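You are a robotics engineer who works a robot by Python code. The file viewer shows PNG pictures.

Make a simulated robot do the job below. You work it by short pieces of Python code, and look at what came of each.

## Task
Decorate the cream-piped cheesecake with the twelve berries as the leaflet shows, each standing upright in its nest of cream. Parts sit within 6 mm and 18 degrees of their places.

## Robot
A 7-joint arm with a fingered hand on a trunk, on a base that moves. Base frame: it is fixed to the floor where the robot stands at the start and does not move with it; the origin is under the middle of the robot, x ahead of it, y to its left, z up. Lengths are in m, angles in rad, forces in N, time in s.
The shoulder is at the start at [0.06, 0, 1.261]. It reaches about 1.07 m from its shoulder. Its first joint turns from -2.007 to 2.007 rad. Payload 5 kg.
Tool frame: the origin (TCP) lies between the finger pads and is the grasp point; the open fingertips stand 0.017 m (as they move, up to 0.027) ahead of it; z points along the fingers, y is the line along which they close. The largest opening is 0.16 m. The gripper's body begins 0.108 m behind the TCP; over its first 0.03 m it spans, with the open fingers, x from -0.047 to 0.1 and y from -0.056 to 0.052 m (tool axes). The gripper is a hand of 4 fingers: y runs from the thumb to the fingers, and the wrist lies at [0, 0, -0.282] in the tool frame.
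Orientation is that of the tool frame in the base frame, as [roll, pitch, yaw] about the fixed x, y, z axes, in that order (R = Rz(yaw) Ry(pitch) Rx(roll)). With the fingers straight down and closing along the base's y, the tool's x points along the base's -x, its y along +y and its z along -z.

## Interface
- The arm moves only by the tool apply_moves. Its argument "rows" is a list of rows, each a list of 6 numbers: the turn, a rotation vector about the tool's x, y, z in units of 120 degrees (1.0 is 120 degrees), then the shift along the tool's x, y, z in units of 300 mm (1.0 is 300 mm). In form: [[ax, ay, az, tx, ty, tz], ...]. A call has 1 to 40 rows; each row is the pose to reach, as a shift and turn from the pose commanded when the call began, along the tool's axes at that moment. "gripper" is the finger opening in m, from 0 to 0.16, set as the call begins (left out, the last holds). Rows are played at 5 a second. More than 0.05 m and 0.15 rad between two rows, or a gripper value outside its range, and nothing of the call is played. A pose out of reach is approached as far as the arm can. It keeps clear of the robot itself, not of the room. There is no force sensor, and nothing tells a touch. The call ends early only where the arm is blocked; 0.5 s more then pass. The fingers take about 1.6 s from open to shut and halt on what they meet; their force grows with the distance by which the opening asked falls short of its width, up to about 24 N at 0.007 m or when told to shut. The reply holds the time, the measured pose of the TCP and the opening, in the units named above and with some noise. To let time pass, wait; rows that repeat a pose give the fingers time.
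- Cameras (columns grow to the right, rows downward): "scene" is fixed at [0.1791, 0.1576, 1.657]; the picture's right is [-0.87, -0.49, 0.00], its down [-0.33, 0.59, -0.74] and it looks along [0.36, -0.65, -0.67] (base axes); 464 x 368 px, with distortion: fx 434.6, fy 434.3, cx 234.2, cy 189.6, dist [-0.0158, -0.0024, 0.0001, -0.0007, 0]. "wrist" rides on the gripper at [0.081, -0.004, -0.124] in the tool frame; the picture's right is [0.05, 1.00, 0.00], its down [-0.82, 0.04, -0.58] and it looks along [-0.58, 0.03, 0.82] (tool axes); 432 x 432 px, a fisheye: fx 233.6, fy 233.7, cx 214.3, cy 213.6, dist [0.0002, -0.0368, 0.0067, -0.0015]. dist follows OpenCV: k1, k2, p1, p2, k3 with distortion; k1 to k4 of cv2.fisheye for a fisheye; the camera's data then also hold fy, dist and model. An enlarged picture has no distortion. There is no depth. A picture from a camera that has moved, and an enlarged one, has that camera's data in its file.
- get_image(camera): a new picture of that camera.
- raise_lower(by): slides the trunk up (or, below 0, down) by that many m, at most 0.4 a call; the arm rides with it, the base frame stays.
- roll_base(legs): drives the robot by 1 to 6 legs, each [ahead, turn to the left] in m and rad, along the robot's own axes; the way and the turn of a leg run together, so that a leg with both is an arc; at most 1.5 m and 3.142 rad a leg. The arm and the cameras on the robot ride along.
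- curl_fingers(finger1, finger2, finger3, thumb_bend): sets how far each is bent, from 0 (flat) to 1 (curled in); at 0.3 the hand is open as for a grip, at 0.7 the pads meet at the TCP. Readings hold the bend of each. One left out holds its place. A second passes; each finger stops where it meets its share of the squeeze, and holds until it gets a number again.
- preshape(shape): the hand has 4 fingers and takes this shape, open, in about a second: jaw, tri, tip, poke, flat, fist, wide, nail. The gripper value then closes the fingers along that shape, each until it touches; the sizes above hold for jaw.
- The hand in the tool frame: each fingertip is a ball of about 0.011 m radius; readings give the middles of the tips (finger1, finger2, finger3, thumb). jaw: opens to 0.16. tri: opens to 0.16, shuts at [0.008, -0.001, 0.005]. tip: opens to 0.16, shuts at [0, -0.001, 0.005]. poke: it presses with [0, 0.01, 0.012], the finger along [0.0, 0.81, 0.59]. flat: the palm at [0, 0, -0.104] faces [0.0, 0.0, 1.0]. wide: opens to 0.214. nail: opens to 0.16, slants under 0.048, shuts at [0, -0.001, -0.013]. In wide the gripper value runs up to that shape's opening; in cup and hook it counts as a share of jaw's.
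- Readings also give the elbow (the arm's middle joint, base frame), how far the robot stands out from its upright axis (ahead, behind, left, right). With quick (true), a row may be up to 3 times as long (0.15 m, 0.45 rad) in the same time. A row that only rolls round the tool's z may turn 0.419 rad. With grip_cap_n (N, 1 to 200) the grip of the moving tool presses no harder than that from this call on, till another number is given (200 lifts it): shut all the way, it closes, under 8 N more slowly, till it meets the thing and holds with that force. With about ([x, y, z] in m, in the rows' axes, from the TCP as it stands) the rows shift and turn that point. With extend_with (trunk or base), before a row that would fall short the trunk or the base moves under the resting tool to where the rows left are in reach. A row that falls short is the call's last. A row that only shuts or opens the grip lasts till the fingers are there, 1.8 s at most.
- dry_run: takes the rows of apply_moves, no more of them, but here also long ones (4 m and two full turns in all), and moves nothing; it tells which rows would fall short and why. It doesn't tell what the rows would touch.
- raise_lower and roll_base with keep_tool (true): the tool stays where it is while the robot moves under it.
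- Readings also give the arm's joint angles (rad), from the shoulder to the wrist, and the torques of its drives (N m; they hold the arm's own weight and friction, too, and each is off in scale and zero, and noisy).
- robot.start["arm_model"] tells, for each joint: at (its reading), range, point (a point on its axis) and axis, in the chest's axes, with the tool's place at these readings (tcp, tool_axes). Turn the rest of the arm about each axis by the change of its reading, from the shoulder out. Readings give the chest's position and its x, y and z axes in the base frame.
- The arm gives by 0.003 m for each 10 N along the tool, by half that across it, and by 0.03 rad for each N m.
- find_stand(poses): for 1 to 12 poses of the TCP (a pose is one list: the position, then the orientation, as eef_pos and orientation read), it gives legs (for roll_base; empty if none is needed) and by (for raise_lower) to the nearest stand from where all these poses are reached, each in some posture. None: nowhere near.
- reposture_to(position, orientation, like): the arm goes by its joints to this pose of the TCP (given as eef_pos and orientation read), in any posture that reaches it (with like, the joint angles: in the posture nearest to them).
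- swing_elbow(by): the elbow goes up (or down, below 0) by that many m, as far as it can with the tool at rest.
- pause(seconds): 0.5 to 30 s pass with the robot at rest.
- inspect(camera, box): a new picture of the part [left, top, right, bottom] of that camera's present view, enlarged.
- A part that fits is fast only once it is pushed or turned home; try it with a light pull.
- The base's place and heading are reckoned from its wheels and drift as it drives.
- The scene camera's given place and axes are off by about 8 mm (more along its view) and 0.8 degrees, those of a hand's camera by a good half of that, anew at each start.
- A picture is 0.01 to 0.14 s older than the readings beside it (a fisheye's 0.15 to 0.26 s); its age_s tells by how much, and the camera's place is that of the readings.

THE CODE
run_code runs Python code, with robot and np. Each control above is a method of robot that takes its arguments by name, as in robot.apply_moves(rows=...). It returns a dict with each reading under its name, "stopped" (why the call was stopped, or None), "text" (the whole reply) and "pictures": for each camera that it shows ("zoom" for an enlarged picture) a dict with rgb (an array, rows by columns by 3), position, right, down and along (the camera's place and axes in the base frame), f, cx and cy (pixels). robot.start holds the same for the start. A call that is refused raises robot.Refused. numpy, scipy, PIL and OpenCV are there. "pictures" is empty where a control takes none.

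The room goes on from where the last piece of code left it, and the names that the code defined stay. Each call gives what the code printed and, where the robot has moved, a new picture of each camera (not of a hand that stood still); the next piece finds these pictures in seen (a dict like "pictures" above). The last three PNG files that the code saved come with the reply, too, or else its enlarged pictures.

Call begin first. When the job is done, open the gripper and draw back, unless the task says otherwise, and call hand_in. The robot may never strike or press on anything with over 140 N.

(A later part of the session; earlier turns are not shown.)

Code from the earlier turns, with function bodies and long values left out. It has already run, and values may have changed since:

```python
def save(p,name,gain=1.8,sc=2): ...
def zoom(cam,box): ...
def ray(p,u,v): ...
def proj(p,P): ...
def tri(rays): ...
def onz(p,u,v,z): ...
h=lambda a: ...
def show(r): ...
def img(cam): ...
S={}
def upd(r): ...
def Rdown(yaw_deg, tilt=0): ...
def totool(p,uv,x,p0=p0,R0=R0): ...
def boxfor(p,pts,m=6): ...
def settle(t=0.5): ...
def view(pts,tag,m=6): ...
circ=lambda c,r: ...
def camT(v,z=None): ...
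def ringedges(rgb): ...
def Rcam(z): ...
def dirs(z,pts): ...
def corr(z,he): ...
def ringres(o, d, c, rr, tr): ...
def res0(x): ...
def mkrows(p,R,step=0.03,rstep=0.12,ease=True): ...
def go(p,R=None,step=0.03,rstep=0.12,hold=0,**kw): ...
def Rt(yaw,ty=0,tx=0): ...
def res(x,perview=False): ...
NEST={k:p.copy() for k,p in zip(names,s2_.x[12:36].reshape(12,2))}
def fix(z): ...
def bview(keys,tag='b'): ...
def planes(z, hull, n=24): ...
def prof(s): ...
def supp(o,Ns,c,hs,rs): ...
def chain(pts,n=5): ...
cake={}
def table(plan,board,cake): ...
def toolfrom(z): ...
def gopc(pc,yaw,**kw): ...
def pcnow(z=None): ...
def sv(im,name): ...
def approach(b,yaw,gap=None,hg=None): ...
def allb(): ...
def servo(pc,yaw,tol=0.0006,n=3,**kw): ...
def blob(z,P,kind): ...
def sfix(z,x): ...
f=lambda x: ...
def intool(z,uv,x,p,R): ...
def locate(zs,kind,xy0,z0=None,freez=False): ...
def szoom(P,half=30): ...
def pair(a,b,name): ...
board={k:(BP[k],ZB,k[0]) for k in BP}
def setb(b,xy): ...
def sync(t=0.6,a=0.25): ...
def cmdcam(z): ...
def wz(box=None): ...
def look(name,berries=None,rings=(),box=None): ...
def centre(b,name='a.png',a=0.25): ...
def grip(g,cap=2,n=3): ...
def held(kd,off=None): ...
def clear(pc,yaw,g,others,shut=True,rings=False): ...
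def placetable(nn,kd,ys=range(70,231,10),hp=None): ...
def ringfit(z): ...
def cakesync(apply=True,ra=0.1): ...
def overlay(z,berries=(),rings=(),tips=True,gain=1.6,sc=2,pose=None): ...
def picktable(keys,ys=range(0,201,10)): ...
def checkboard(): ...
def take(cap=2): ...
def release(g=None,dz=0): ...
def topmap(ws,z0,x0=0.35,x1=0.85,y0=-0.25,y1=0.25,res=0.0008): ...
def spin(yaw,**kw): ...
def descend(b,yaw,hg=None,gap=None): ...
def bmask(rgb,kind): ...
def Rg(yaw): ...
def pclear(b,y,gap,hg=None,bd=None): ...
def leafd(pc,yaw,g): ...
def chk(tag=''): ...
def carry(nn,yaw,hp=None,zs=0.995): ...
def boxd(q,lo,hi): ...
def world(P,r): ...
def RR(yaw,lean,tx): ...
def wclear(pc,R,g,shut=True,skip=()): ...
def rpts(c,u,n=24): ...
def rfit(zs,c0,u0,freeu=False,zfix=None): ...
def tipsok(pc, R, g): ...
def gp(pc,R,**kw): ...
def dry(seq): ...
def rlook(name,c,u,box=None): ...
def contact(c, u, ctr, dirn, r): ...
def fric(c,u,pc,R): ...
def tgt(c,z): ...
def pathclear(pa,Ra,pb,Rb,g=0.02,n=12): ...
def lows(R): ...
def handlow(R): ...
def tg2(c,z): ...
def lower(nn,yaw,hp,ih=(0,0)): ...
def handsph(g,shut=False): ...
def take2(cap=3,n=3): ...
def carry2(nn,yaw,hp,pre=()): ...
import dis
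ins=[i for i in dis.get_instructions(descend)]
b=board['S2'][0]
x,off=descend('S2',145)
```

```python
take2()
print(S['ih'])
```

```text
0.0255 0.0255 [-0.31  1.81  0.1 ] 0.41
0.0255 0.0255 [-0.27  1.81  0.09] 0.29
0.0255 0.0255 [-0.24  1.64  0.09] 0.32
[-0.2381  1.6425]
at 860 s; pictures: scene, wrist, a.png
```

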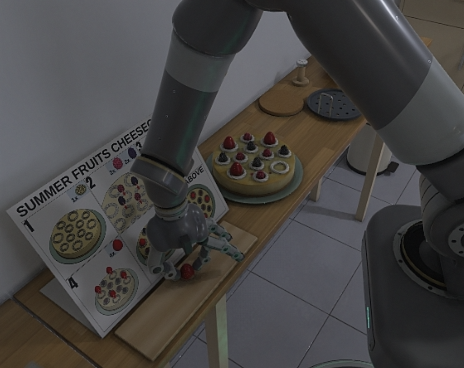

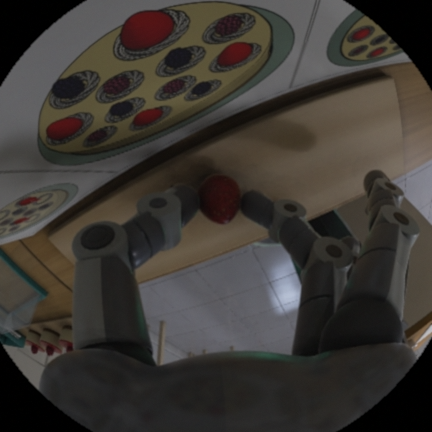

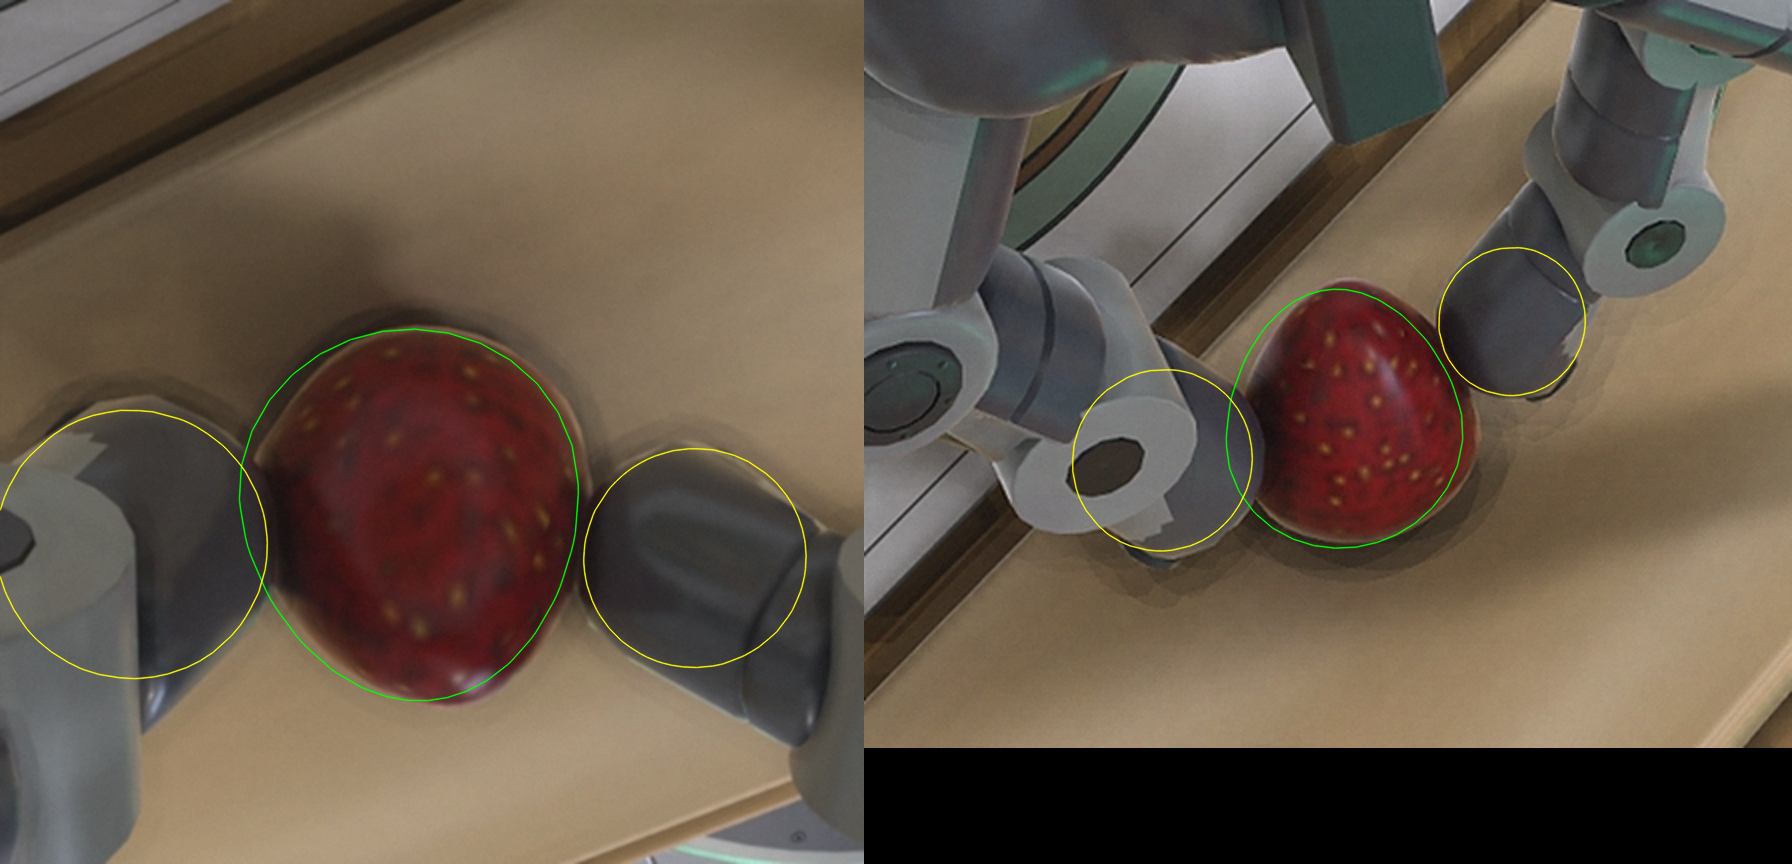

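```python
S['ih']=S['ih']+np.array([0.3,-0.2])
carry2('S_front',140,0.0204,pre=[(np.array([0.535,-0.30,0.960]),143)])
print(pcnow())
```

```text
[(46, 'leaf'), (35, 'cake'), (35, 'cake'), (29, 'o_fl')]
cake fit mm [-0.8 -0.6 -0.1] mrad [2.8 0.3 2.6] res 0.18 1065 9 reading [-1.5  1.1 -2. ]
cake fit mm [-0.  -0.2  0.7] mrad [3.  2.5 3.1] res 0.17 1033 9 reading [-0.2  0.6  0.2]
cake fit mm [-0.8  0.6 -0. ] mrad [1.4 3.7 2.9] res 0.17 916 9 reading [-0.3  0.7 -0.7]
cake fit mm [ 0.5 -1.  -0.8] mrad [ 1.4  5.1 -5.2] res 0.17 919 9 reading [ 1.9 -0.7 -2.5]
berry at [ 0.5 -1.  19.7] gap 0.0255
[ 0.5176 -0.6609  0.9508]
at 880 s; pictures: scene, wrist, c.png
```

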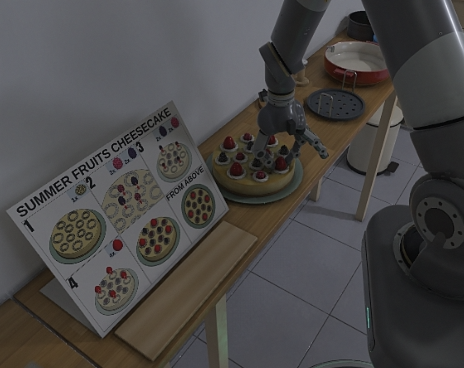

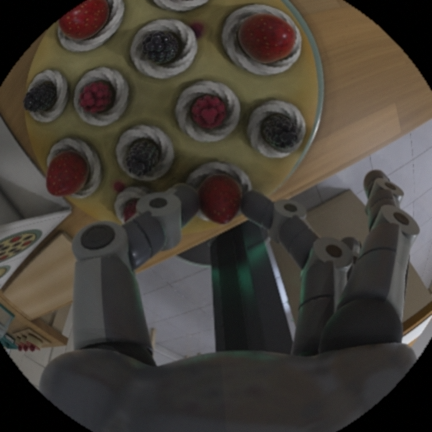

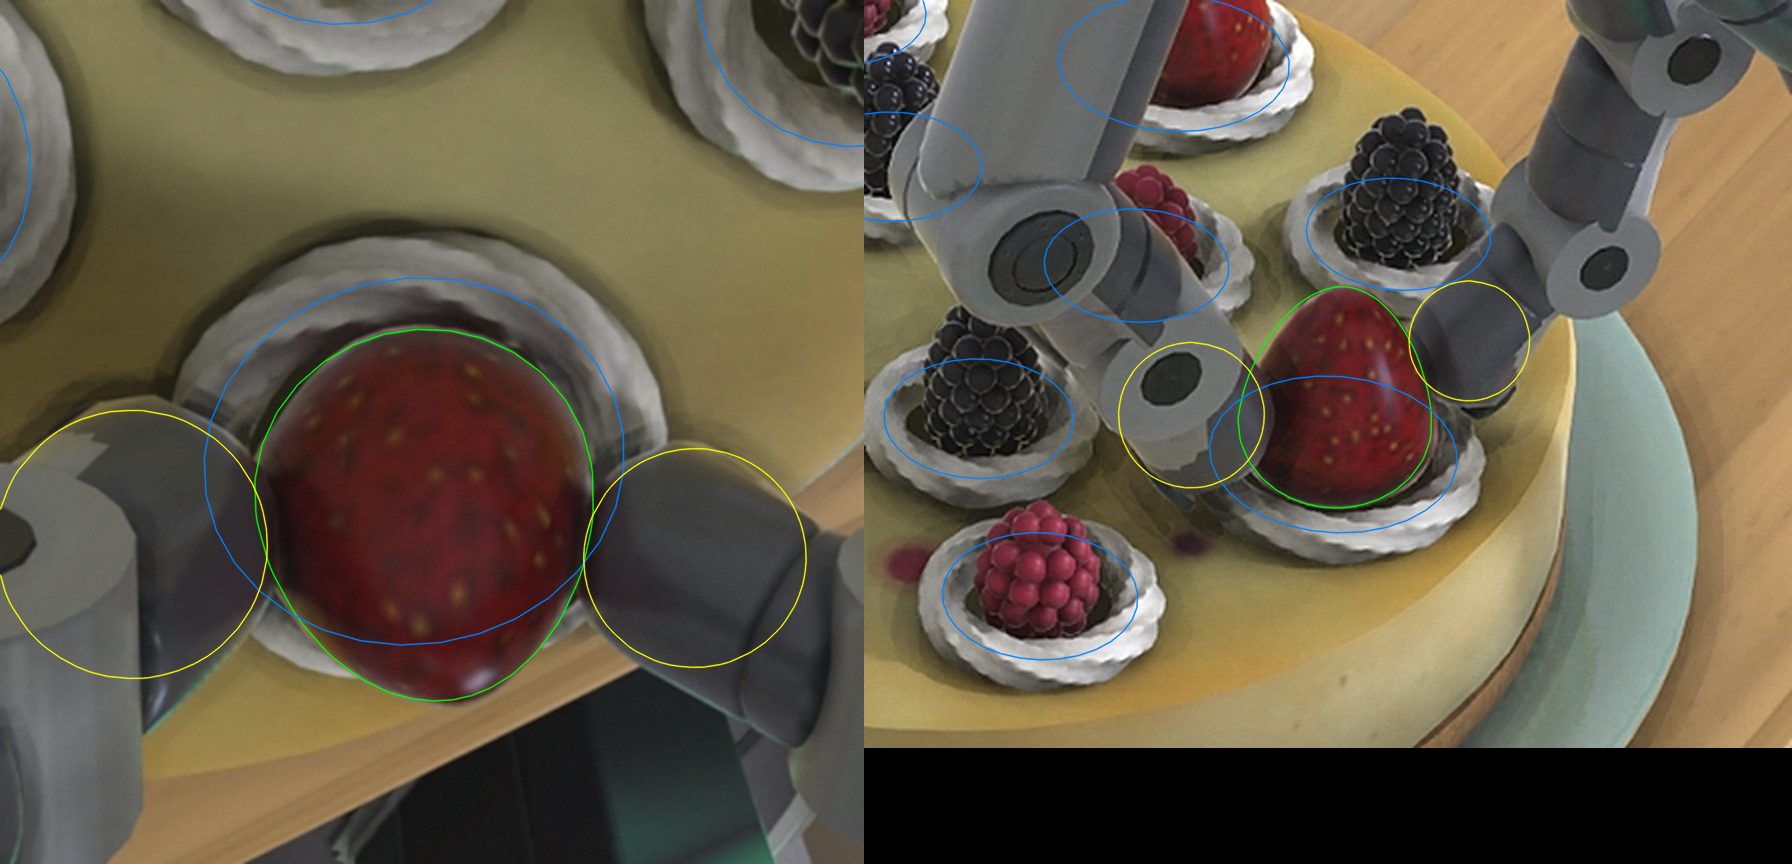

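```python
release(0.035)
print(pcnow(), cake.keys(), board)
```

```text
cake fit mm [-0.6  0.   0.5] mrad [ 3.7  0.3 -5.8] res 0.20 1012 10 reading [-1.2  0.7 -0.1]
placed S_front [ 0.3 -0.9] 0.2382524762042294
[ 0.5156 -0.661   1.0005] dict_keys(['i_bl', 'i_fr', 'i_br', 'i_fl', 'o_br', 'o_bl', 'o_fr', 'o_fl', 'S_back', 'S_left', 'S_right', 'S_front']) {}
at 886 s; pictures: scene, wrist, a.png
```

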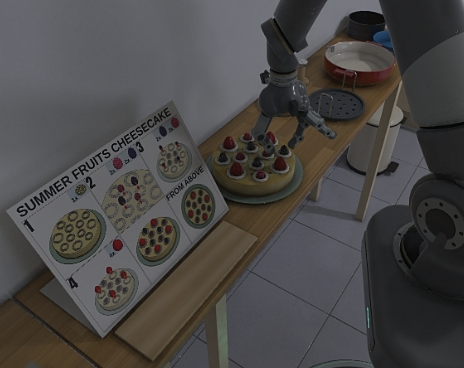

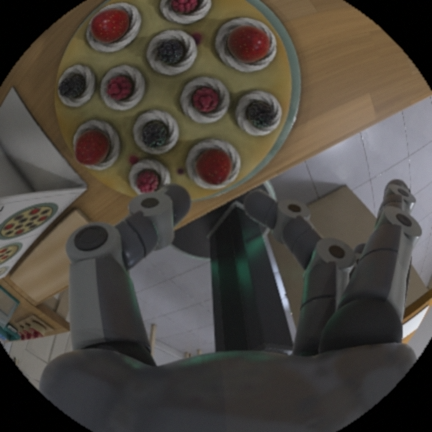

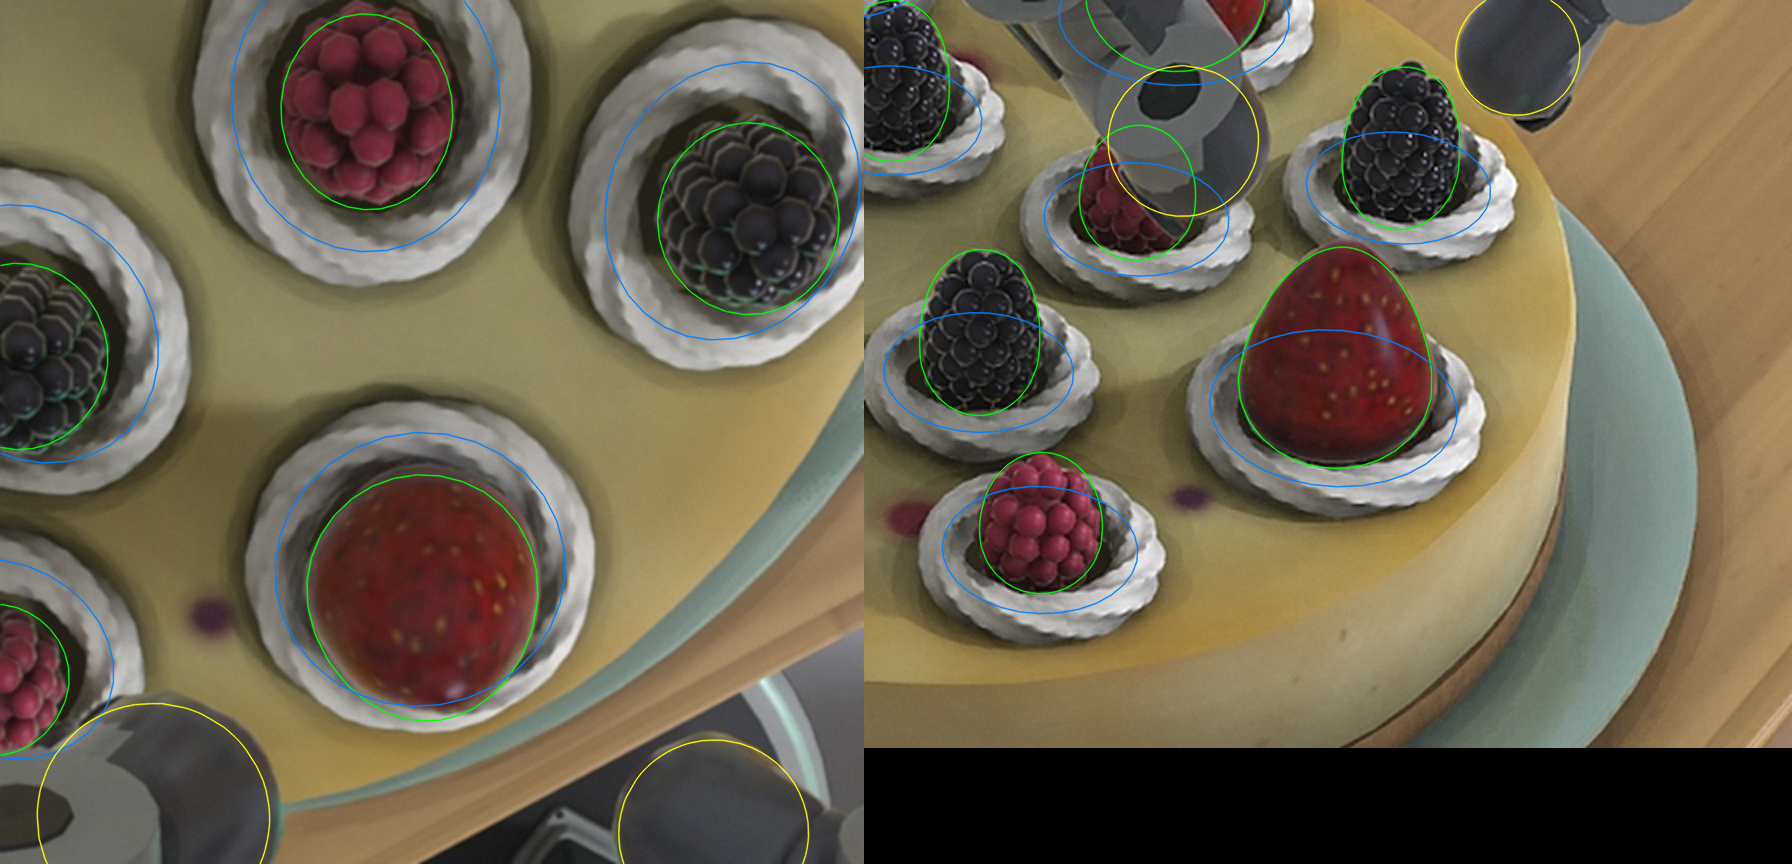

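```python
gopc(np.array([0.5156,-0.661,1.06]),140,step=0.015)
gopc(np.array([0.50,-0.62,1.08]),140,step=0.015,gripper=0.10)
settle(1.0)
zt=wz((60,20,300,260))
zc=szoom(np.array([0.5955,-0.669,0.94]),50)
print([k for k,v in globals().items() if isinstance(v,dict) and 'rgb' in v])
from PIL import Image
def up(a,s): 
    im=Image.fromarray(a); return im.resize((int(im.width*s),int(im.height*s)),Image.LANCZOS)
up(zt['rgb'],2.2).save('a.png')
up(zc['rgb'],2.2).save('b.png')
zl=robot.inspect(camera='scene',box=[125,170,235,275])['pictures']['zoom']
up(zl['rgb'],2.2).save('c.png')
```

```text
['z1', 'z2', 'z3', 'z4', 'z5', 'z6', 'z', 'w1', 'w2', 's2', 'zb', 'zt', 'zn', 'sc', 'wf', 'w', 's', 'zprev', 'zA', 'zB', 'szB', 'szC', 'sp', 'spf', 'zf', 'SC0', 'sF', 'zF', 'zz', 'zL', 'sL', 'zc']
at 890 s; pictures: scene, wrist, a.png, b.png, c.png
```

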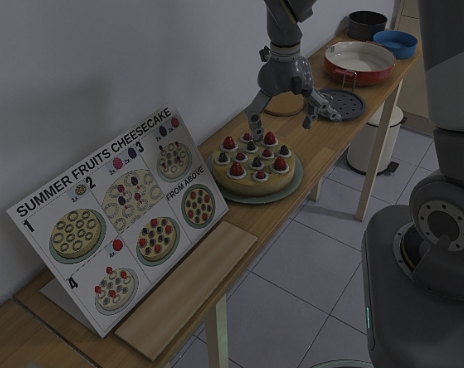

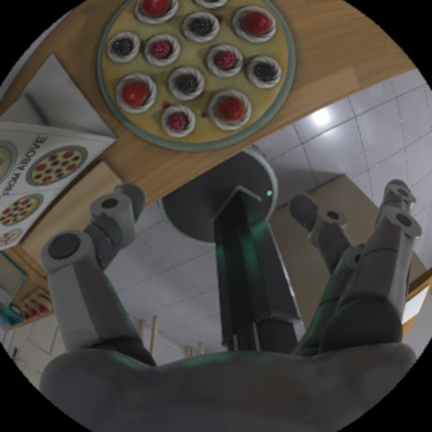

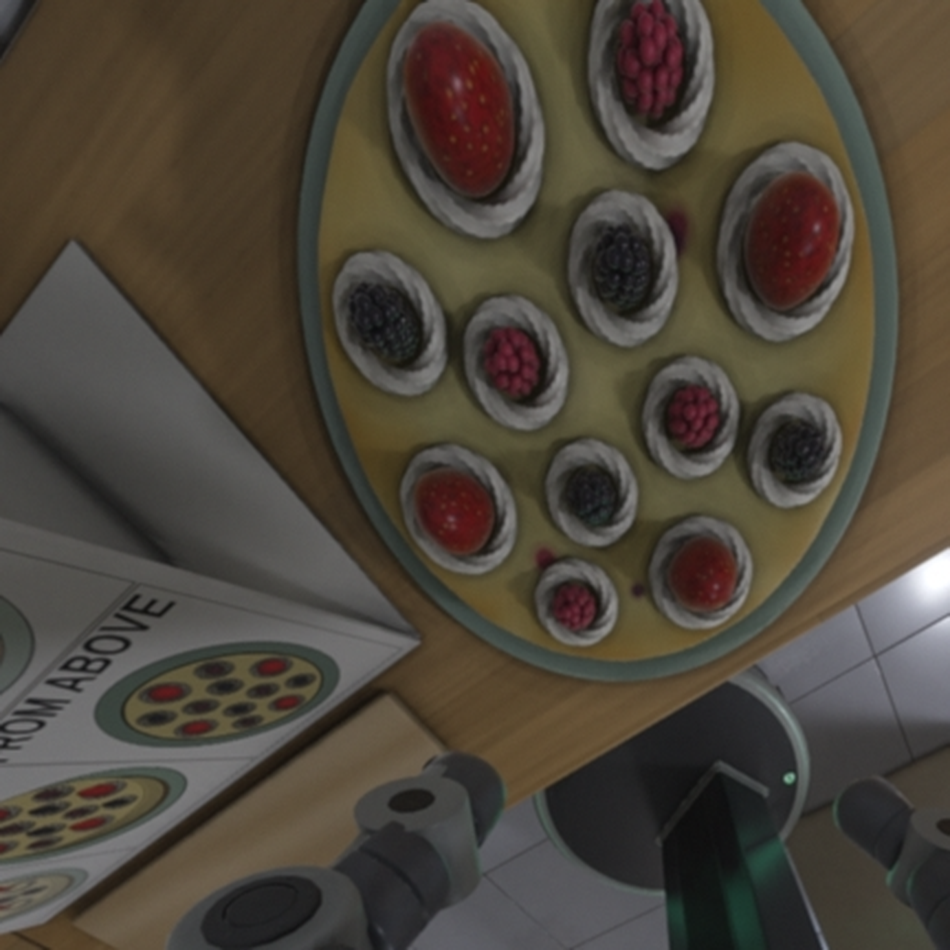

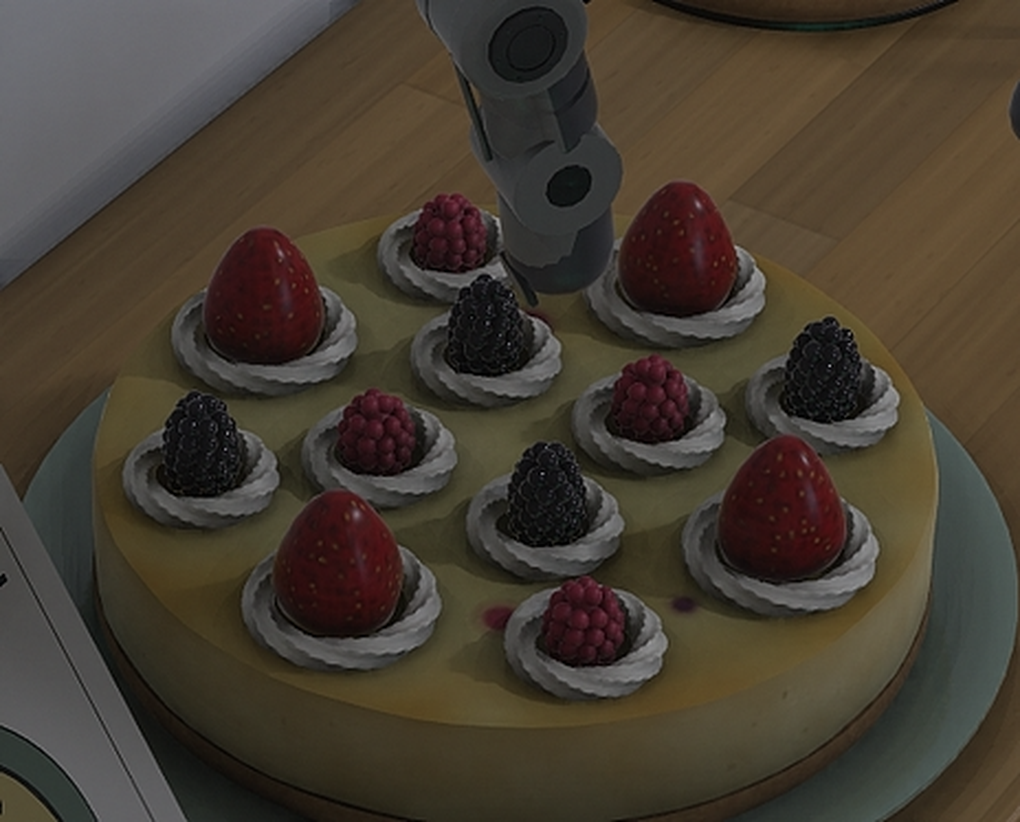

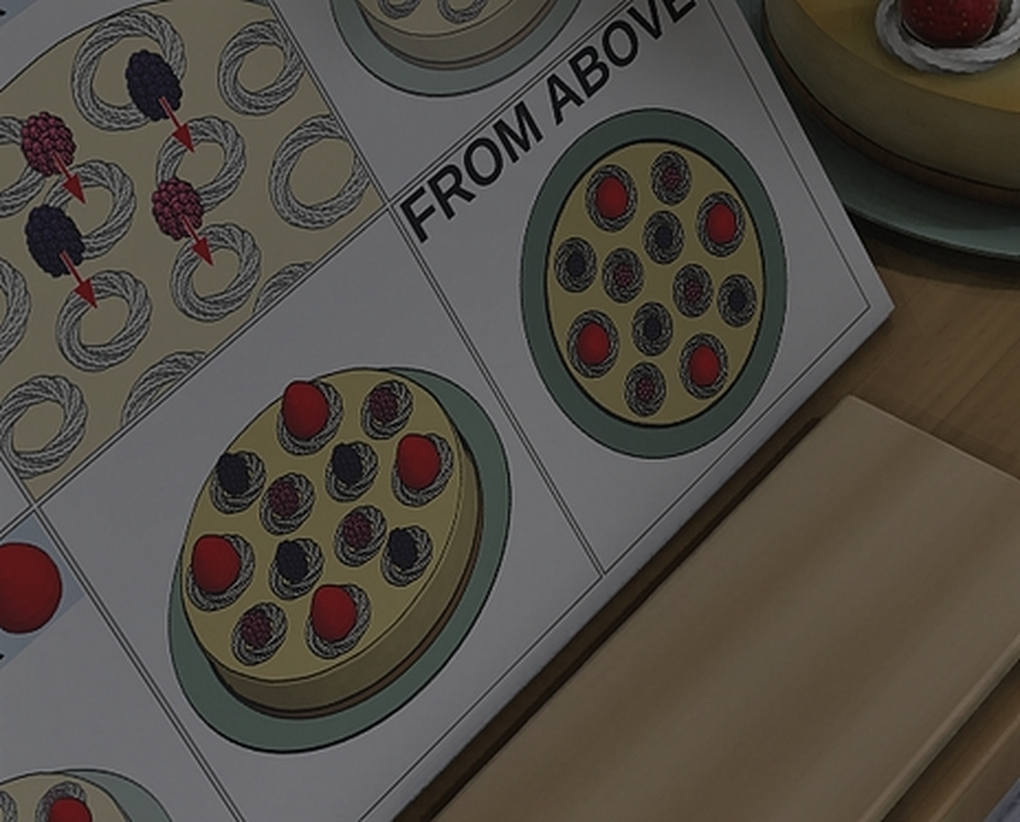

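```python
gopc(np.array([0.42,-0.55,1.13]),140,step=0.015)
settle(1.0)
now=robot.get_image(camera='scene')['pictures']['scene']['rgb']
st=robot.start['pictures']['scene']['rgb']
up(np.hstack([st,now]),2.0).save('a.png')
ims=[]
for k in ['z1','z2','z3','z4','z5','z6']:
    a=globals()[k]['rgb']; im=Image.new('RGB',(464,432)); im.paste(Image.fromarray(a),(0,0)); ims.append(np.array(im))
up(np.vstack([np.hstack(ims[:3]),np.hstack(ims[3:])]),1.3).save('b.png')
zc=szoom(np.array([0.5955,-0.669,0.94]),50)
up(overlay(zc,allb(),list(NEST)) if False else zc['rgb'],2.2).save('c.png')
print(S['r']['eef_pos'] if 'eef_pos' in S['r'] else S['r'].keys())
```

```text
[0.4211, -0.5476, 1.1334]
at 894 s; pictures: scene, wrist, a.png, b.png, c.png
```

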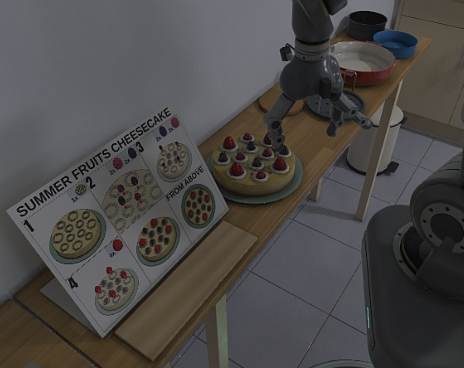

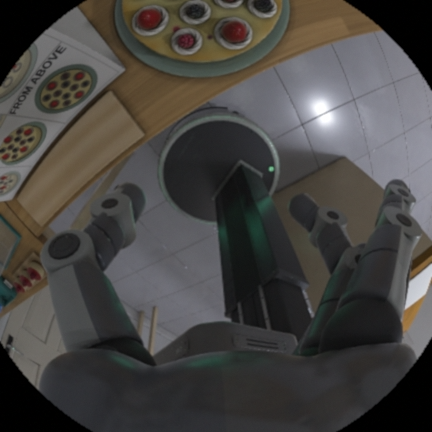

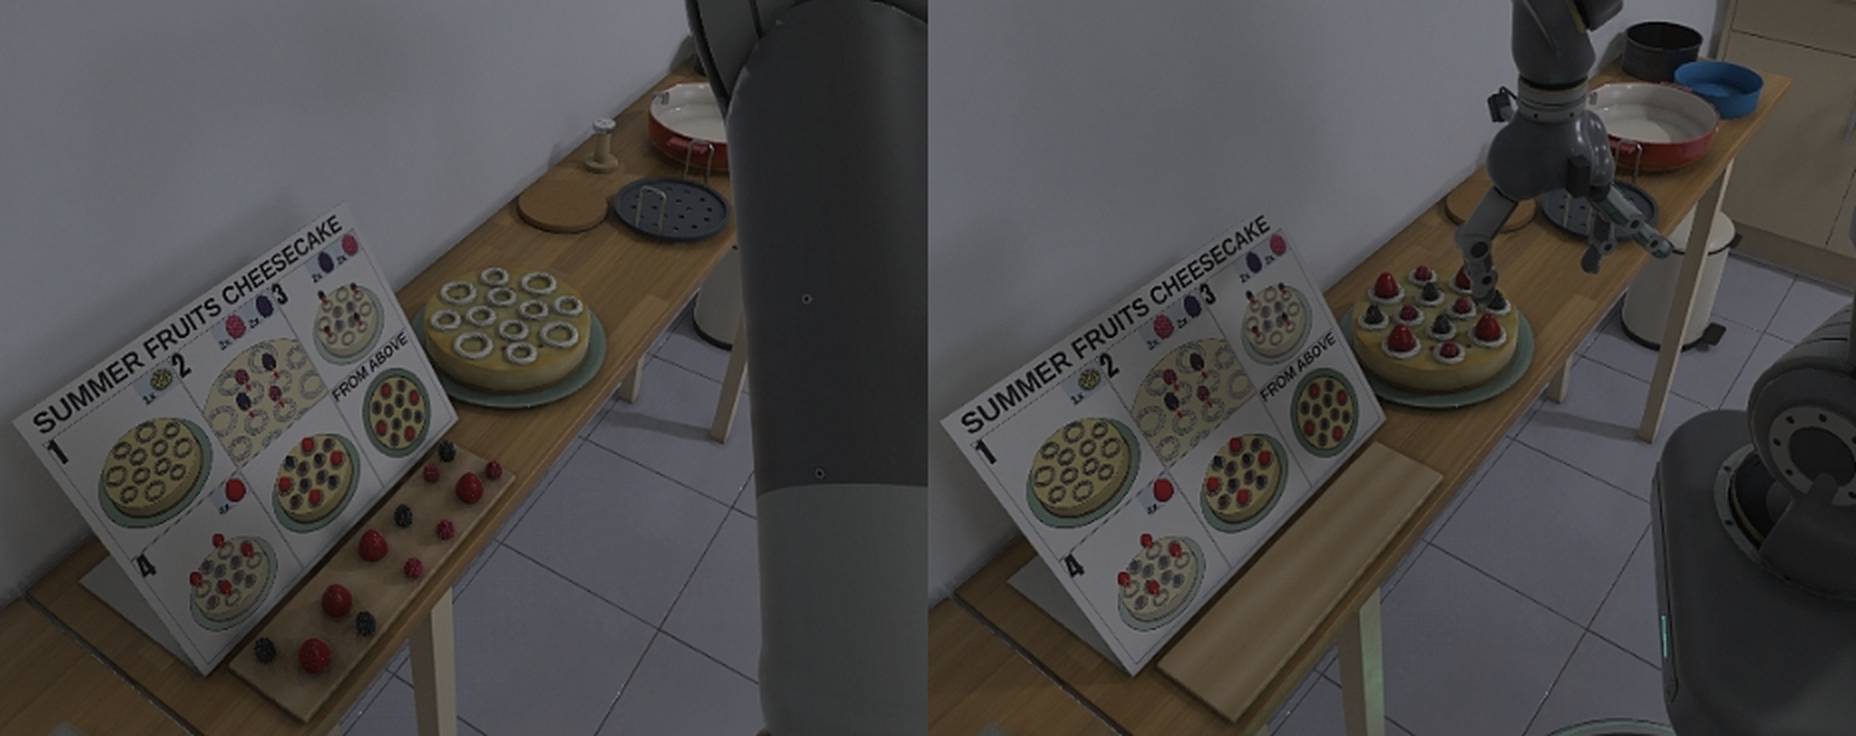

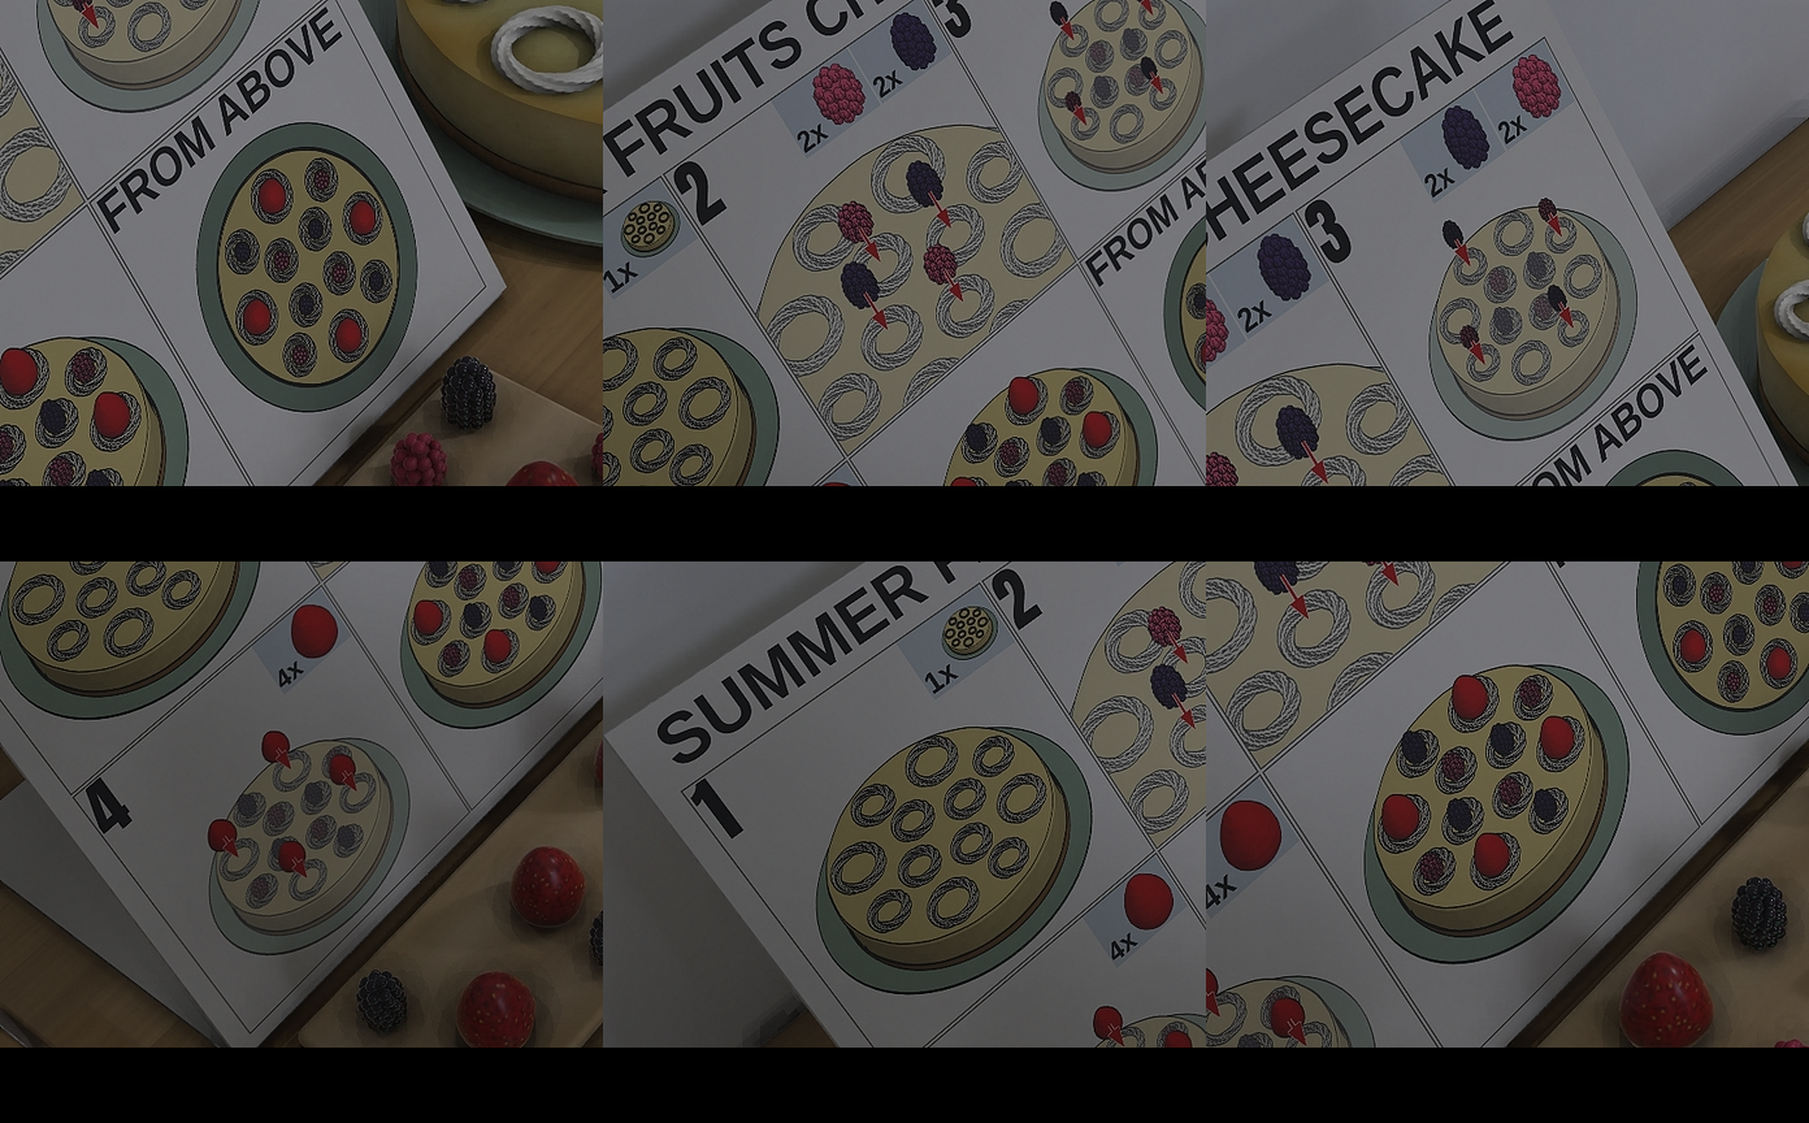

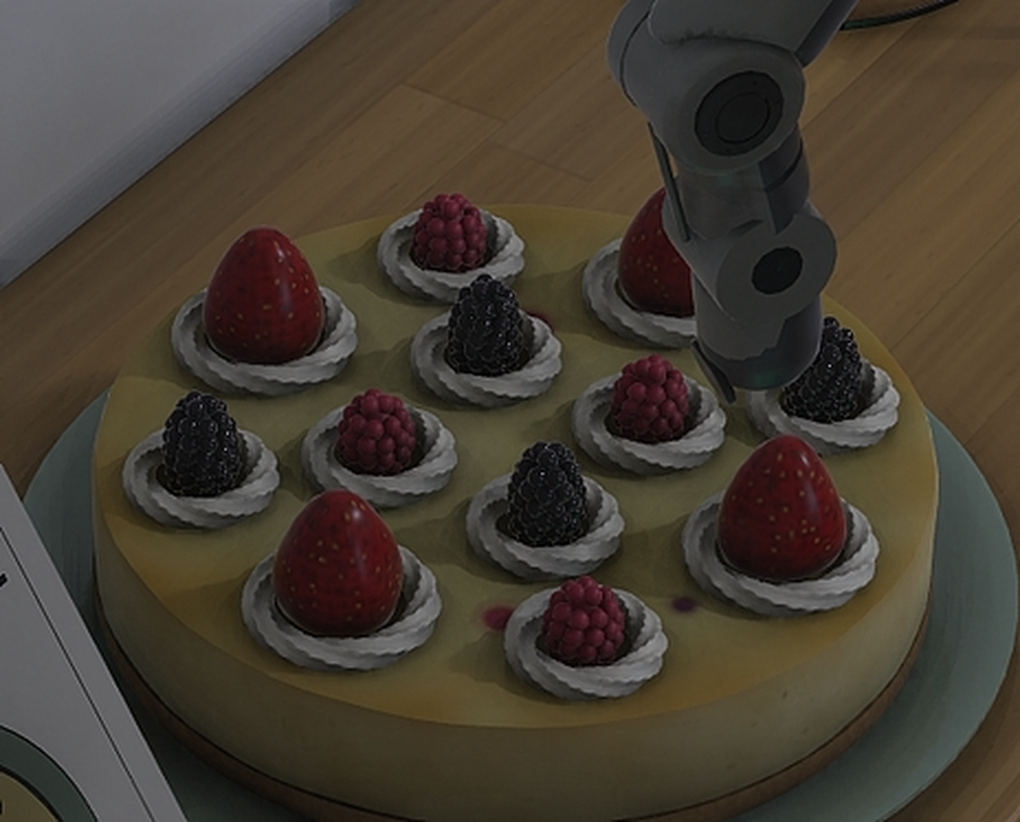

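```python
gopc(np.array([0.39,-0.58,1.18]),140,step=0.015)
robot.pause(seconds=3)
now=robot.get_image(camera='scene')['pictures']['scene']['rgb']
g=lambda a:(255*(a/255.)**0.6).astype(np.uint8)
up(np.hstack([g(st[125:205,205:305]),g(now[125:205,205:305])]),8).save('a.png')
zc=szoom(np.array([0.5955,-0.669,0.94]),50)
sv(overlay(zc,allb(),list(NEST)),'b.png')
ims=[]
for k in ['s2','sc','SC0','zn','wf','w1']:
    a=globals()[k]['rgb']; im=Image.new('RGB',(464,432)); im.paste(Image.fromarray(g(a)),(0,0)); ims.append(np.array(im))
up(np.vstack([np.hstack(ims[:3]),np.hstack(ims[3:])]),1.3).save('c.png')
```

```text
at 899 s; pictures: scene, wrist, a.png, b.png, c.png
```

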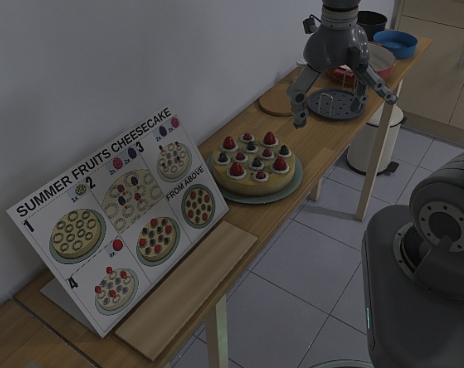

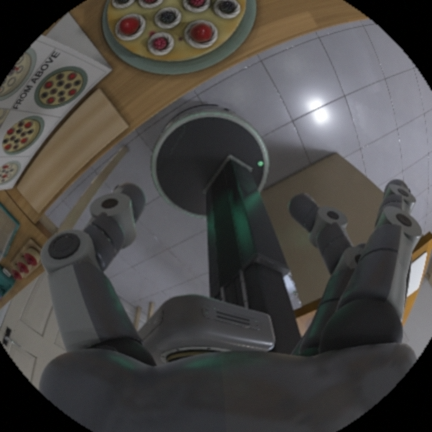

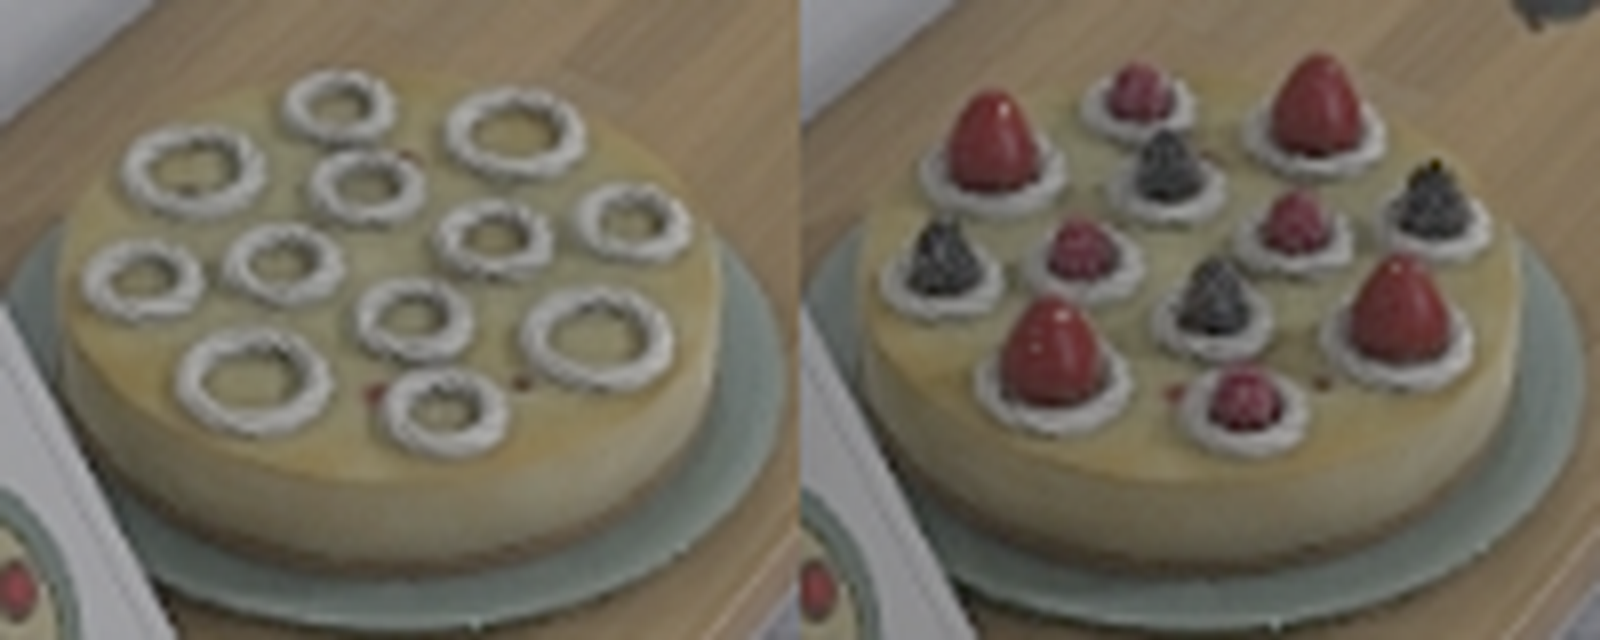

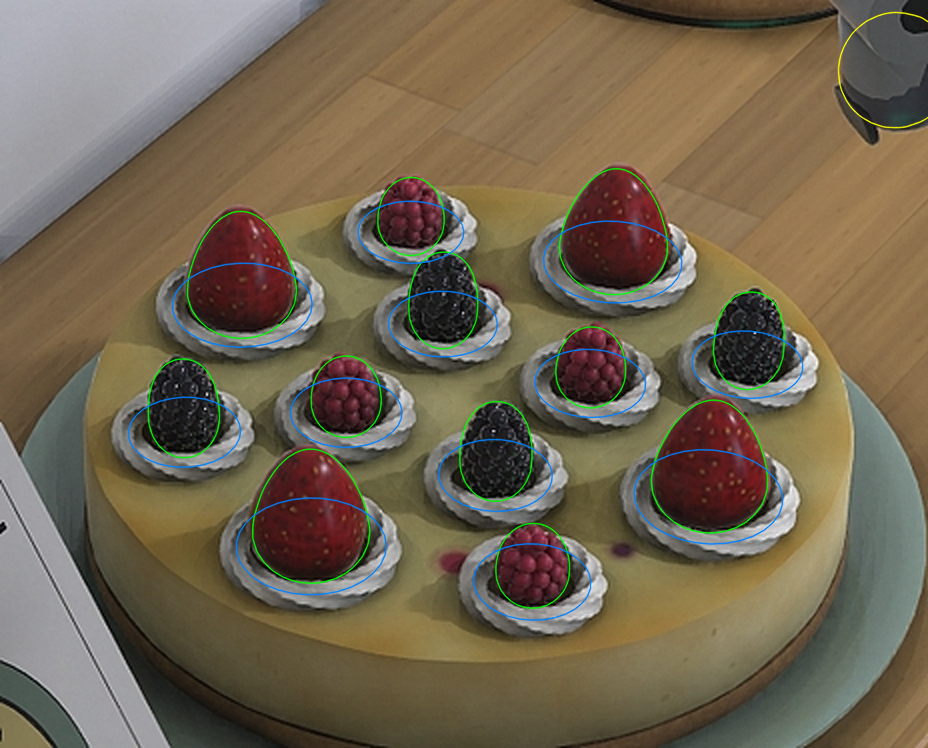

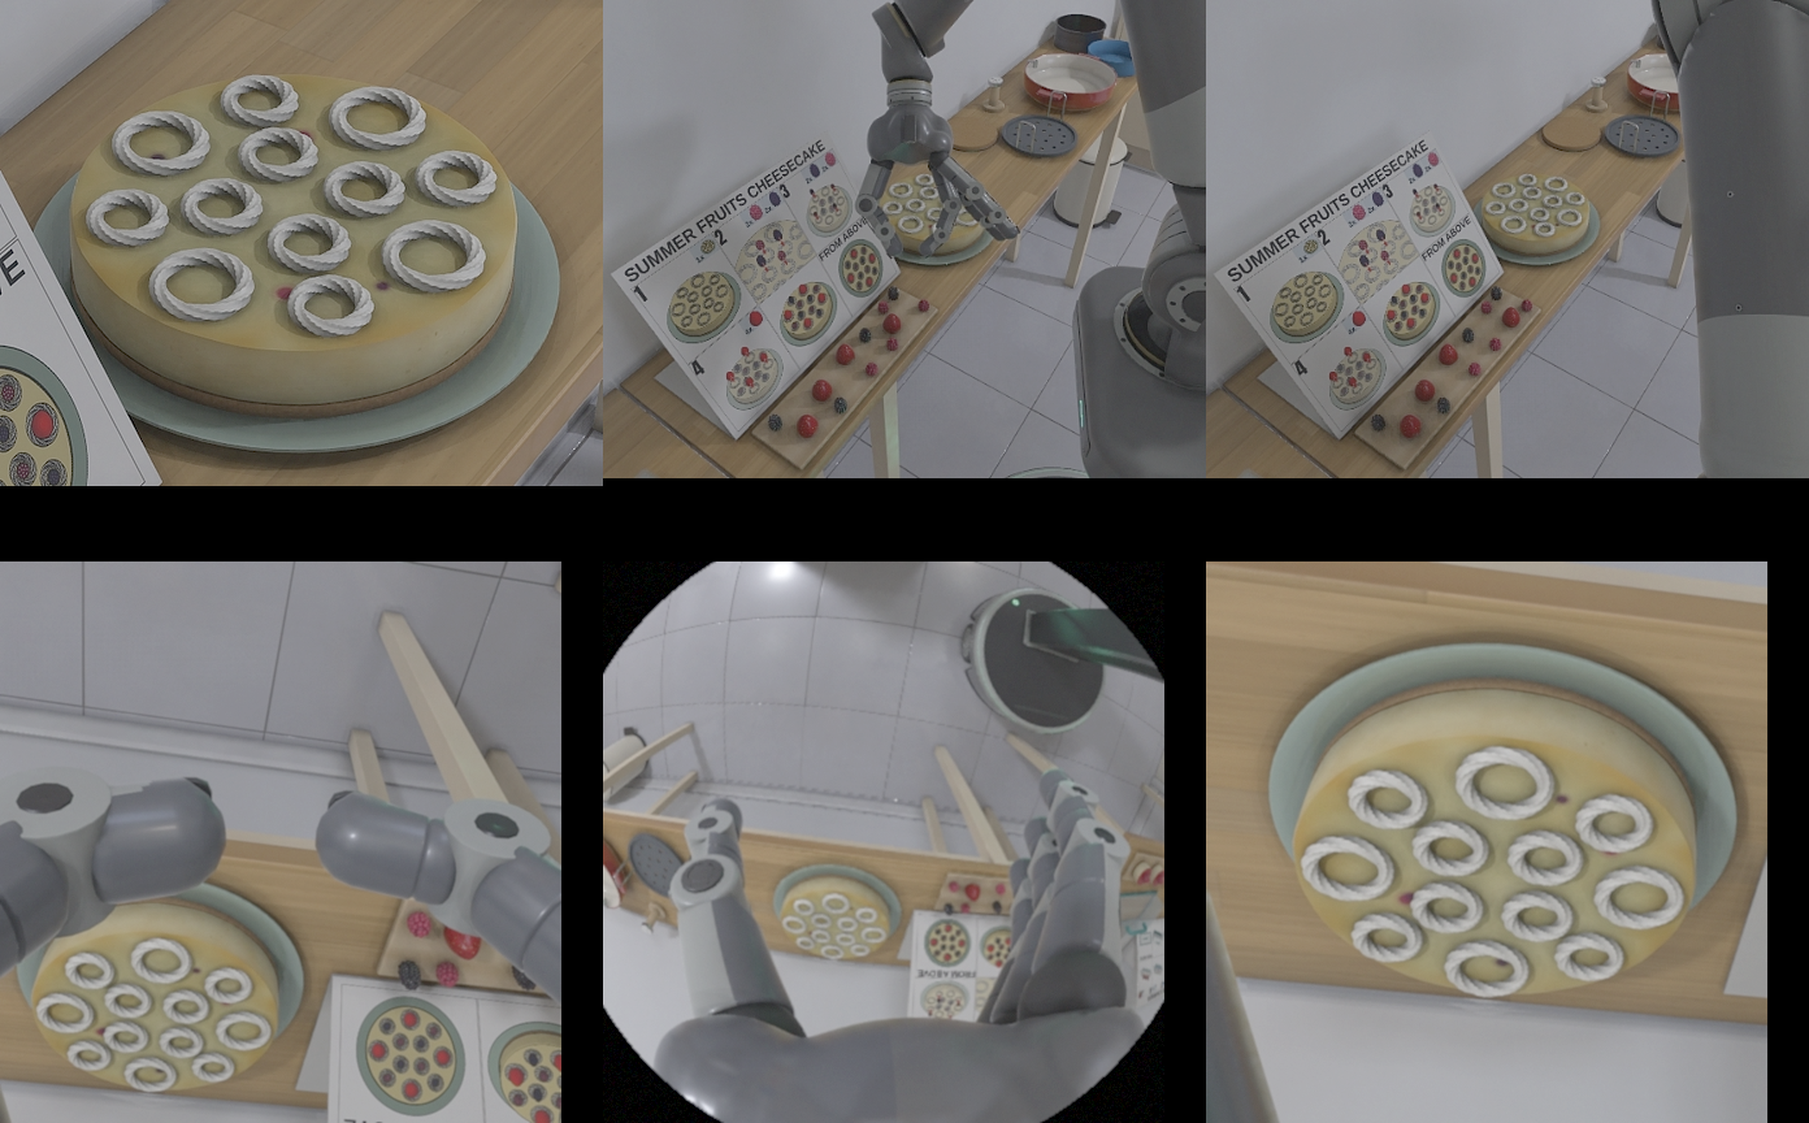

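Request:
hand_in()

```text
Handed in.
```

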